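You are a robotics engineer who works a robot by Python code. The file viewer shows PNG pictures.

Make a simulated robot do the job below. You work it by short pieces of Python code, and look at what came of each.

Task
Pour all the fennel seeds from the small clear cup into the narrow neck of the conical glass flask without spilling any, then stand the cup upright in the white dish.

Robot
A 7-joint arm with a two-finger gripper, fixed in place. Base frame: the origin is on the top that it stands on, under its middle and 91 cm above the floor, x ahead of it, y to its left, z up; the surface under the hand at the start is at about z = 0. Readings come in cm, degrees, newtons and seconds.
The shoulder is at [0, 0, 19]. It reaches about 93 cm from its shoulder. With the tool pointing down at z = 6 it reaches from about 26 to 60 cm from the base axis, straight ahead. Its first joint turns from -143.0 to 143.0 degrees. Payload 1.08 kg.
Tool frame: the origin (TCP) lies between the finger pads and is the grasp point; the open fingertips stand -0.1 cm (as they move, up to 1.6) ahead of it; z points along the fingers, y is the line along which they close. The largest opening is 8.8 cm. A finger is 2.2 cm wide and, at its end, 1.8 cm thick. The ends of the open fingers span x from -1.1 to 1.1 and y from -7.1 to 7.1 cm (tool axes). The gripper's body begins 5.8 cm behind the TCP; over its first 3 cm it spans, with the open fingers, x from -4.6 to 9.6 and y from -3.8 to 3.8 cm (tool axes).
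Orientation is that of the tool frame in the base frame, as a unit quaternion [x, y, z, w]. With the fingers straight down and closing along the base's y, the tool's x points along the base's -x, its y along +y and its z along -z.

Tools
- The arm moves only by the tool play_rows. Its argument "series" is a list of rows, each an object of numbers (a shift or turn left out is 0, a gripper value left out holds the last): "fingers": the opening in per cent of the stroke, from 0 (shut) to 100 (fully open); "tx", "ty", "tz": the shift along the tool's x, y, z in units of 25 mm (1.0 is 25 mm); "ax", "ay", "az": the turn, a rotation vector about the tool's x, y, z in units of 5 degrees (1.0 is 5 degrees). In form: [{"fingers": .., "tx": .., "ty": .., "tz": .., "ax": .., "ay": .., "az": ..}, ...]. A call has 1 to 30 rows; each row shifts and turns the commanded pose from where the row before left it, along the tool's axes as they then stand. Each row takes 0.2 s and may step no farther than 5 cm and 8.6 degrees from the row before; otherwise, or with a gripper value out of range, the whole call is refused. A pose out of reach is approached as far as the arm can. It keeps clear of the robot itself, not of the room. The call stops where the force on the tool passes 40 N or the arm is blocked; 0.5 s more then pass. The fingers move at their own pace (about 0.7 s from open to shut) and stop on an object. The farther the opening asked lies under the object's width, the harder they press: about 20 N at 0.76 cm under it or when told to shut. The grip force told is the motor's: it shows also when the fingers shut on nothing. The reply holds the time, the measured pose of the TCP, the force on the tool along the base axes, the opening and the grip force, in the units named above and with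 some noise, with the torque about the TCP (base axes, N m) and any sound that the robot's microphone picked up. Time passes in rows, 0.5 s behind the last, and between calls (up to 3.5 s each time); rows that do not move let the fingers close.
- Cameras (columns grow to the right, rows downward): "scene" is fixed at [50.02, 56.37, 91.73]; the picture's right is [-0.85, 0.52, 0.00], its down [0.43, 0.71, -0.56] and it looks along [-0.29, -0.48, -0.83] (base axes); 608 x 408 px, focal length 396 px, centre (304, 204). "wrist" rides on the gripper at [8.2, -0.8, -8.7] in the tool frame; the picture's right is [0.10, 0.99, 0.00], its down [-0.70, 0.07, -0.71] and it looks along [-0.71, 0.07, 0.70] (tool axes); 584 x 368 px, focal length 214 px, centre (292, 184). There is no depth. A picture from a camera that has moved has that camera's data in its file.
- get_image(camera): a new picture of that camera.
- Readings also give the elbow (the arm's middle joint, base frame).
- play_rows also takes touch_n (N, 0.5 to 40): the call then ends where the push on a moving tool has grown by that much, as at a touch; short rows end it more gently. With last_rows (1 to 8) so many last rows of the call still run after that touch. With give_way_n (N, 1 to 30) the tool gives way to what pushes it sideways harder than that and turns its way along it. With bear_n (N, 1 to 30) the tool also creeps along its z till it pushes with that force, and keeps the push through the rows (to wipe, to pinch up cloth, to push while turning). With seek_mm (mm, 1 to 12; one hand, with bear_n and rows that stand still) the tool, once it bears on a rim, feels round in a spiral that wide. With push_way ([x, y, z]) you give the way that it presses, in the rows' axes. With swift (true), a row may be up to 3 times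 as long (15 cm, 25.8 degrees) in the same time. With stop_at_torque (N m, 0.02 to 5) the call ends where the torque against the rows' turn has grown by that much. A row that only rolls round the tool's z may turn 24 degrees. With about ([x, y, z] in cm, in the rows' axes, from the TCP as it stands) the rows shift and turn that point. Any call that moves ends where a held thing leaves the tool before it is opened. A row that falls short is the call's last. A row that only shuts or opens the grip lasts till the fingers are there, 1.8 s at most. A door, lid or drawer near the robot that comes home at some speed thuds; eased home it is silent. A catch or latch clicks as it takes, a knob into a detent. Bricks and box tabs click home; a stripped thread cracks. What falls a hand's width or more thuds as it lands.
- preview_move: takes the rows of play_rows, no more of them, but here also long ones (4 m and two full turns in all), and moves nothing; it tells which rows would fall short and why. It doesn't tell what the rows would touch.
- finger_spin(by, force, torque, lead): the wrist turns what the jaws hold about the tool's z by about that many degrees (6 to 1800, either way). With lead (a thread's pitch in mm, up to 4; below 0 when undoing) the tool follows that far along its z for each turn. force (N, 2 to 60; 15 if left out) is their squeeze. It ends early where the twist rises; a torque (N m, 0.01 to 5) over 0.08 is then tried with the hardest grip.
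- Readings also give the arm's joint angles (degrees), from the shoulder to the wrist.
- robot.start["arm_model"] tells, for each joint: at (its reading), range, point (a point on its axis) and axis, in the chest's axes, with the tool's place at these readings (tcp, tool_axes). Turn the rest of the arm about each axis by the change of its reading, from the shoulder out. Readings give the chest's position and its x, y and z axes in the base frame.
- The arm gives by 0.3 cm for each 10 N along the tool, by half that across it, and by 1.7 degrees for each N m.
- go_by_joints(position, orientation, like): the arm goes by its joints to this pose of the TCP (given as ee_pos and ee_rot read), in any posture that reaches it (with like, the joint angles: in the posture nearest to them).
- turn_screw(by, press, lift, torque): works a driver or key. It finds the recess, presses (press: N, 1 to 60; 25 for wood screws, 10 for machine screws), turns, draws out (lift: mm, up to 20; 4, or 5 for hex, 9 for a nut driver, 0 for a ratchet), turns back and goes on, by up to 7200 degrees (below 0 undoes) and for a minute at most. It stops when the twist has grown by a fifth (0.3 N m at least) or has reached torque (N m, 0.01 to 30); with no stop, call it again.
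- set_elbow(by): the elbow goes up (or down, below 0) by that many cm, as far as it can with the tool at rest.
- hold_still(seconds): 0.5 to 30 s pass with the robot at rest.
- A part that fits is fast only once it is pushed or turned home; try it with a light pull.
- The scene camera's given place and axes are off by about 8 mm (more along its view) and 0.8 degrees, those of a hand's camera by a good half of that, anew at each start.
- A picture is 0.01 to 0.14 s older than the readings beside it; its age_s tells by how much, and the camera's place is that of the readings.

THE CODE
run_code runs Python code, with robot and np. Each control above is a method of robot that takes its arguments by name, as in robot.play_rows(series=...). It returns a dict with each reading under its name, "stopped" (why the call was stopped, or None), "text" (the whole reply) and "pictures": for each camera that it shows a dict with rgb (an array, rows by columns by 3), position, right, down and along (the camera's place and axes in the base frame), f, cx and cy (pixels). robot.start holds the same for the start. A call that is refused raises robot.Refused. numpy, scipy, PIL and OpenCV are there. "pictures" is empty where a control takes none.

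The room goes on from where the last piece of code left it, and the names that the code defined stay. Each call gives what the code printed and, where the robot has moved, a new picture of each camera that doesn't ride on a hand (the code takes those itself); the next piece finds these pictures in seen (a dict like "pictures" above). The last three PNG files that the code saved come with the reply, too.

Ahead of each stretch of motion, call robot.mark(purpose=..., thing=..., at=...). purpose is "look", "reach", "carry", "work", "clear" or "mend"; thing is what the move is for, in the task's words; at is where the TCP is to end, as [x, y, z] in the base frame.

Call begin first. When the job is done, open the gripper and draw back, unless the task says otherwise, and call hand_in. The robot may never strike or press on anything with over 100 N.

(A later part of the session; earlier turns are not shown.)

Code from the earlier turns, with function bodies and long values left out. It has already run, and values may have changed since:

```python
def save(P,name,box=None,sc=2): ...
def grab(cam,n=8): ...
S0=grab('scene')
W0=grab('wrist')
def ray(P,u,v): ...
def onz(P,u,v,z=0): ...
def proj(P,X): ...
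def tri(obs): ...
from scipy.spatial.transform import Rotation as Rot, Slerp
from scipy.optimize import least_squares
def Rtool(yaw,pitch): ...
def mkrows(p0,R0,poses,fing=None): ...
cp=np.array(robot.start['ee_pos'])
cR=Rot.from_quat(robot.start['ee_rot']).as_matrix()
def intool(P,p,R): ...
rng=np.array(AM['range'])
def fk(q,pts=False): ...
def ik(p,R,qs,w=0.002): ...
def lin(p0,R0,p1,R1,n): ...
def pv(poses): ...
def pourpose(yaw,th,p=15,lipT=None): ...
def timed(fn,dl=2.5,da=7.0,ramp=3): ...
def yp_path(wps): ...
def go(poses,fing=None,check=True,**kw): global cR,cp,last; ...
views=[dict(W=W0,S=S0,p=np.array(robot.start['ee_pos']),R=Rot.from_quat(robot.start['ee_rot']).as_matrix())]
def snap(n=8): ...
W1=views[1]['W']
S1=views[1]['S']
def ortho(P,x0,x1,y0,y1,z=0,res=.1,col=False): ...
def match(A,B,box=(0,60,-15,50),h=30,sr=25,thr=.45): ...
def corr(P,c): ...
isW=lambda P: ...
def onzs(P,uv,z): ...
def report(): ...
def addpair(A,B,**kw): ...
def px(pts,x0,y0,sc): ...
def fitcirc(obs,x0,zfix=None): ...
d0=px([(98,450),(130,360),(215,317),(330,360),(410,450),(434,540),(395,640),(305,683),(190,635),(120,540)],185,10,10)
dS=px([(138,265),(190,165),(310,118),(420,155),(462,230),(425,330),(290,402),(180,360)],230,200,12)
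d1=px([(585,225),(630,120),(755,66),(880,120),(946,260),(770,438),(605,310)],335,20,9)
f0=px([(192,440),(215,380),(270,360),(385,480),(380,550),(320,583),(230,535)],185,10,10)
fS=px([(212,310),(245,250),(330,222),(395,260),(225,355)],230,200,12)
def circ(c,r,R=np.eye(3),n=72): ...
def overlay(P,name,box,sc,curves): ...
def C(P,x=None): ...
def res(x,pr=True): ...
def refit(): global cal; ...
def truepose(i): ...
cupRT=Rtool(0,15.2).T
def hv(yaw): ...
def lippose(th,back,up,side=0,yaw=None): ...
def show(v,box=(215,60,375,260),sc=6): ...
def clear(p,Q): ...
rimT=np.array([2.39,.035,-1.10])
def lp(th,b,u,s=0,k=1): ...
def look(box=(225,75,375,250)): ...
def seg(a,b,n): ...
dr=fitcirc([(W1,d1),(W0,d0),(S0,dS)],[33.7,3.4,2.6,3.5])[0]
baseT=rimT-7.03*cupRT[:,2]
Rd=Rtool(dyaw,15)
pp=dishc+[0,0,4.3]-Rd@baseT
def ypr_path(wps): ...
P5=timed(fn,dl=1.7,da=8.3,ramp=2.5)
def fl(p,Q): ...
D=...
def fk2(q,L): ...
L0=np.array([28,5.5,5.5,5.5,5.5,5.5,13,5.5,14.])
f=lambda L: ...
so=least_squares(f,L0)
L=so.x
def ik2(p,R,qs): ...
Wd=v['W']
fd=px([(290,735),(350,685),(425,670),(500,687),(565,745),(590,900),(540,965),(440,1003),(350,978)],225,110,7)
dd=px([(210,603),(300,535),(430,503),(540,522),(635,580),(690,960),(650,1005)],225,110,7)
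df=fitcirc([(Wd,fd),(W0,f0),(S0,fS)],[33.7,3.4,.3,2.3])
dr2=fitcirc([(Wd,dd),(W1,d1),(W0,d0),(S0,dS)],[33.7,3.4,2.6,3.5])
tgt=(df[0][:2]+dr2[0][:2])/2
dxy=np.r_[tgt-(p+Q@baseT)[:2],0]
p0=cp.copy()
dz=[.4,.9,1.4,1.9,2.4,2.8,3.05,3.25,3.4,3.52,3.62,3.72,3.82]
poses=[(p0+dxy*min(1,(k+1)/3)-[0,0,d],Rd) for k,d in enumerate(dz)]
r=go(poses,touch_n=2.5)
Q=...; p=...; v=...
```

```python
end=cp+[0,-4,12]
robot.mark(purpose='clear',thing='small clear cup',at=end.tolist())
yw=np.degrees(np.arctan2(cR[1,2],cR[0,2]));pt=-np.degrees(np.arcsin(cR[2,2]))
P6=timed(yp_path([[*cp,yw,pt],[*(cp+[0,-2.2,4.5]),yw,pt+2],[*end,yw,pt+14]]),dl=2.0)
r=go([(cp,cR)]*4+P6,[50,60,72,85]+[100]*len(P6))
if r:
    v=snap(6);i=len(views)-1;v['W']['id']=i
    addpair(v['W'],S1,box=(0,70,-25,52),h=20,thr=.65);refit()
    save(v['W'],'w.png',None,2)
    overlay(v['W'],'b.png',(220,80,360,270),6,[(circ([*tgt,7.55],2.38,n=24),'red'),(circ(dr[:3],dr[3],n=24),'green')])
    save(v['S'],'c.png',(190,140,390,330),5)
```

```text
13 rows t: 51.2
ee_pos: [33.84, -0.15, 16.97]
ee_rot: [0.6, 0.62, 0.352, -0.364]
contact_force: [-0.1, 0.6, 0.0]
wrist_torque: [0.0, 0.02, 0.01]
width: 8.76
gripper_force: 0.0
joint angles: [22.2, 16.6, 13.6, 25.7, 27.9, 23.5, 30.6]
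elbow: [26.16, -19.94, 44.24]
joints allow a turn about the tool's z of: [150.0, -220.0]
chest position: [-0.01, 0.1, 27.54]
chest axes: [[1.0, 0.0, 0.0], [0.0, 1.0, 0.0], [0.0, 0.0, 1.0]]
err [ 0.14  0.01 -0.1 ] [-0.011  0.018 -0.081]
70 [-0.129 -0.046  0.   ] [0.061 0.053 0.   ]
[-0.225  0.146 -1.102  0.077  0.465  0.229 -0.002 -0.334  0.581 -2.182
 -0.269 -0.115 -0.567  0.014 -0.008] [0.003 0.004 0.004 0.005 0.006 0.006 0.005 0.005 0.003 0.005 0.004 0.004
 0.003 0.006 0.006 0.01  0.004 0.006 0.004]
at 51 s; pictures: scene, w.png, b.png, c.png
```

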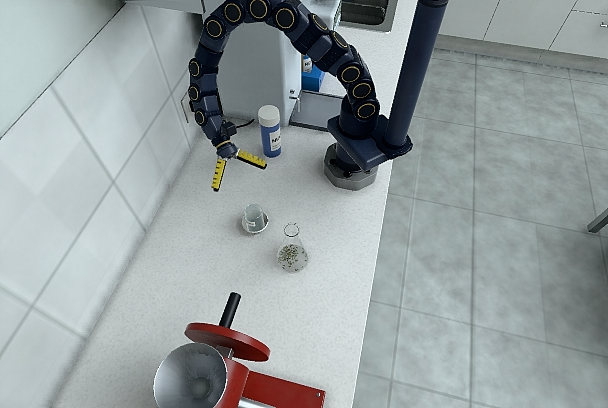

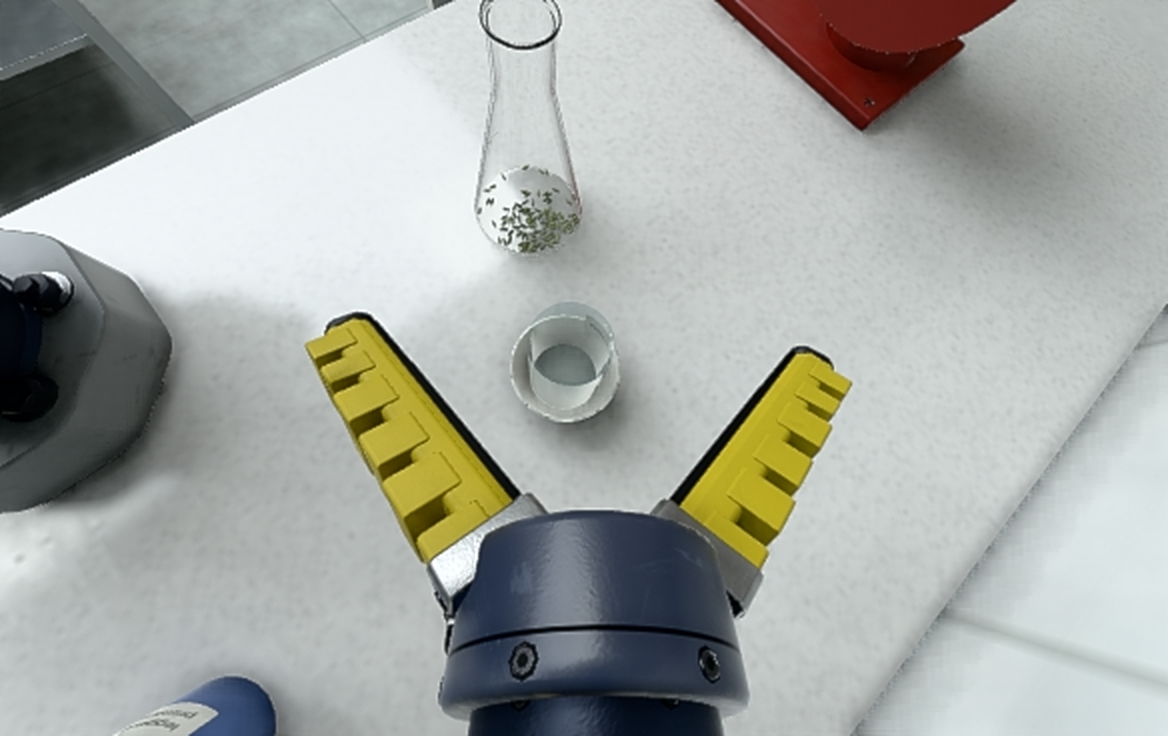

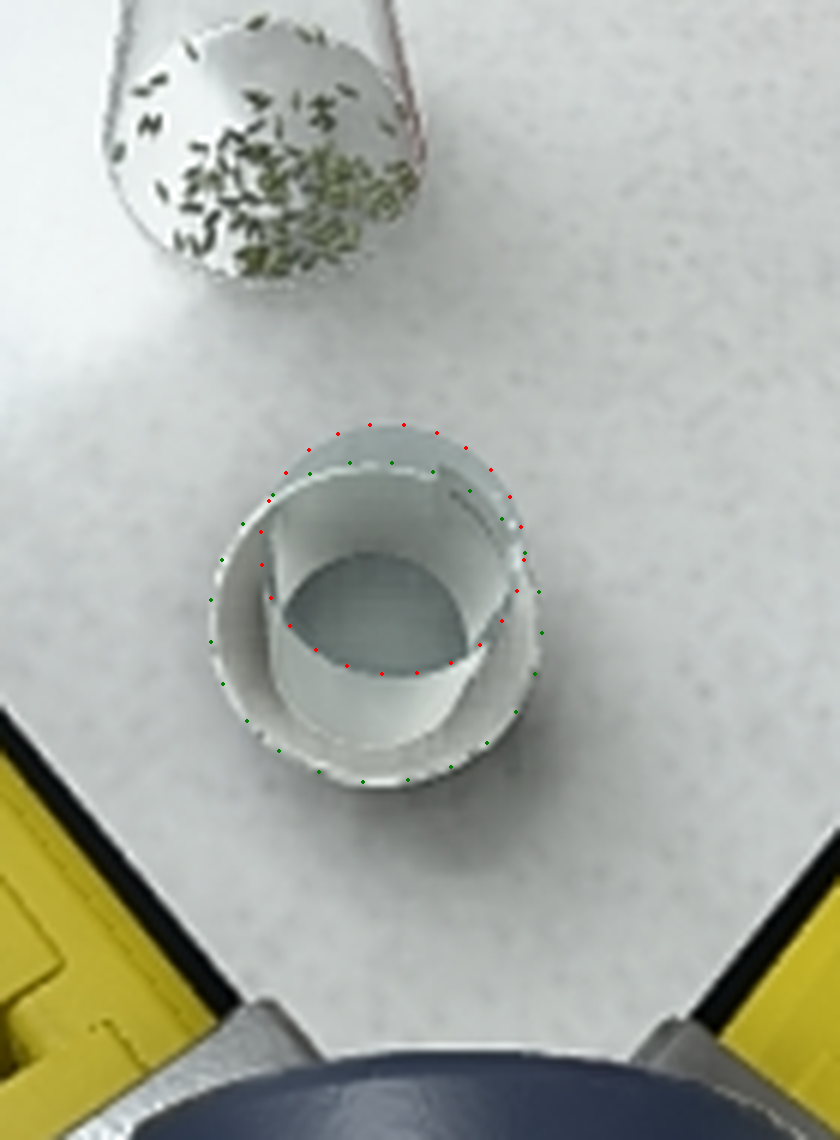

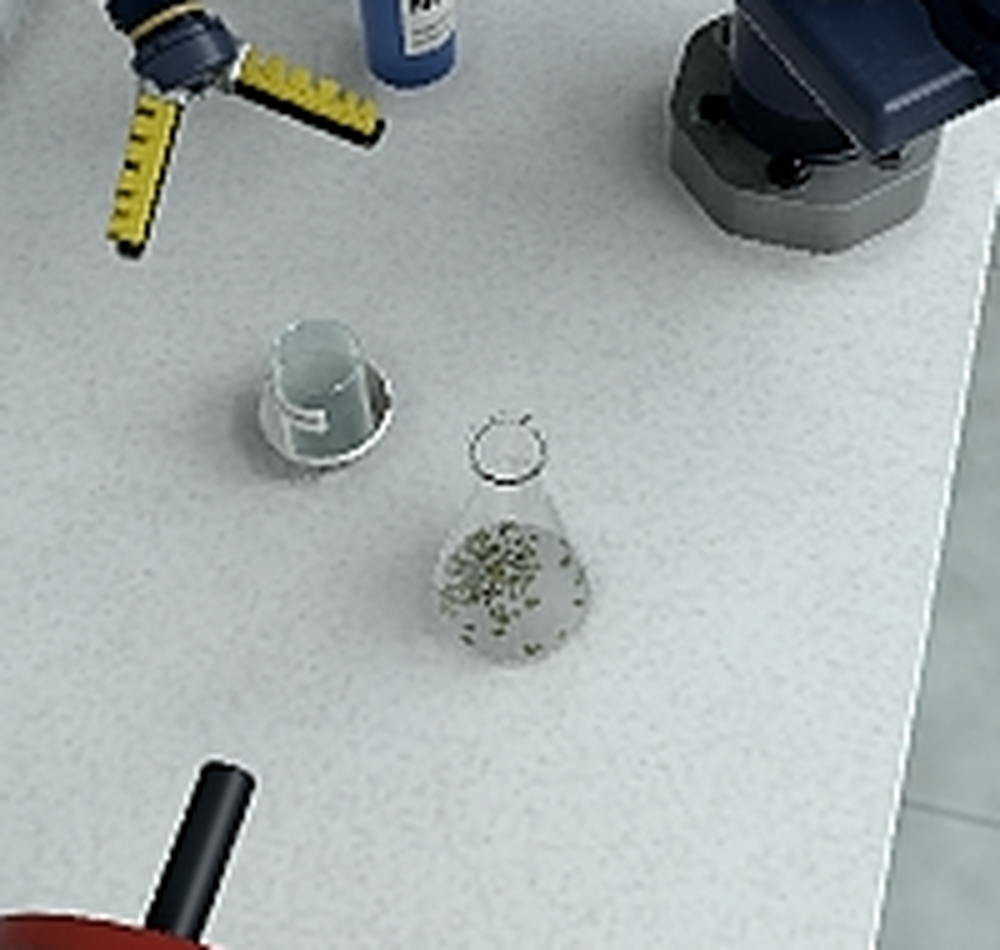

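Request:
hand_in()

```text
Handed in.
```

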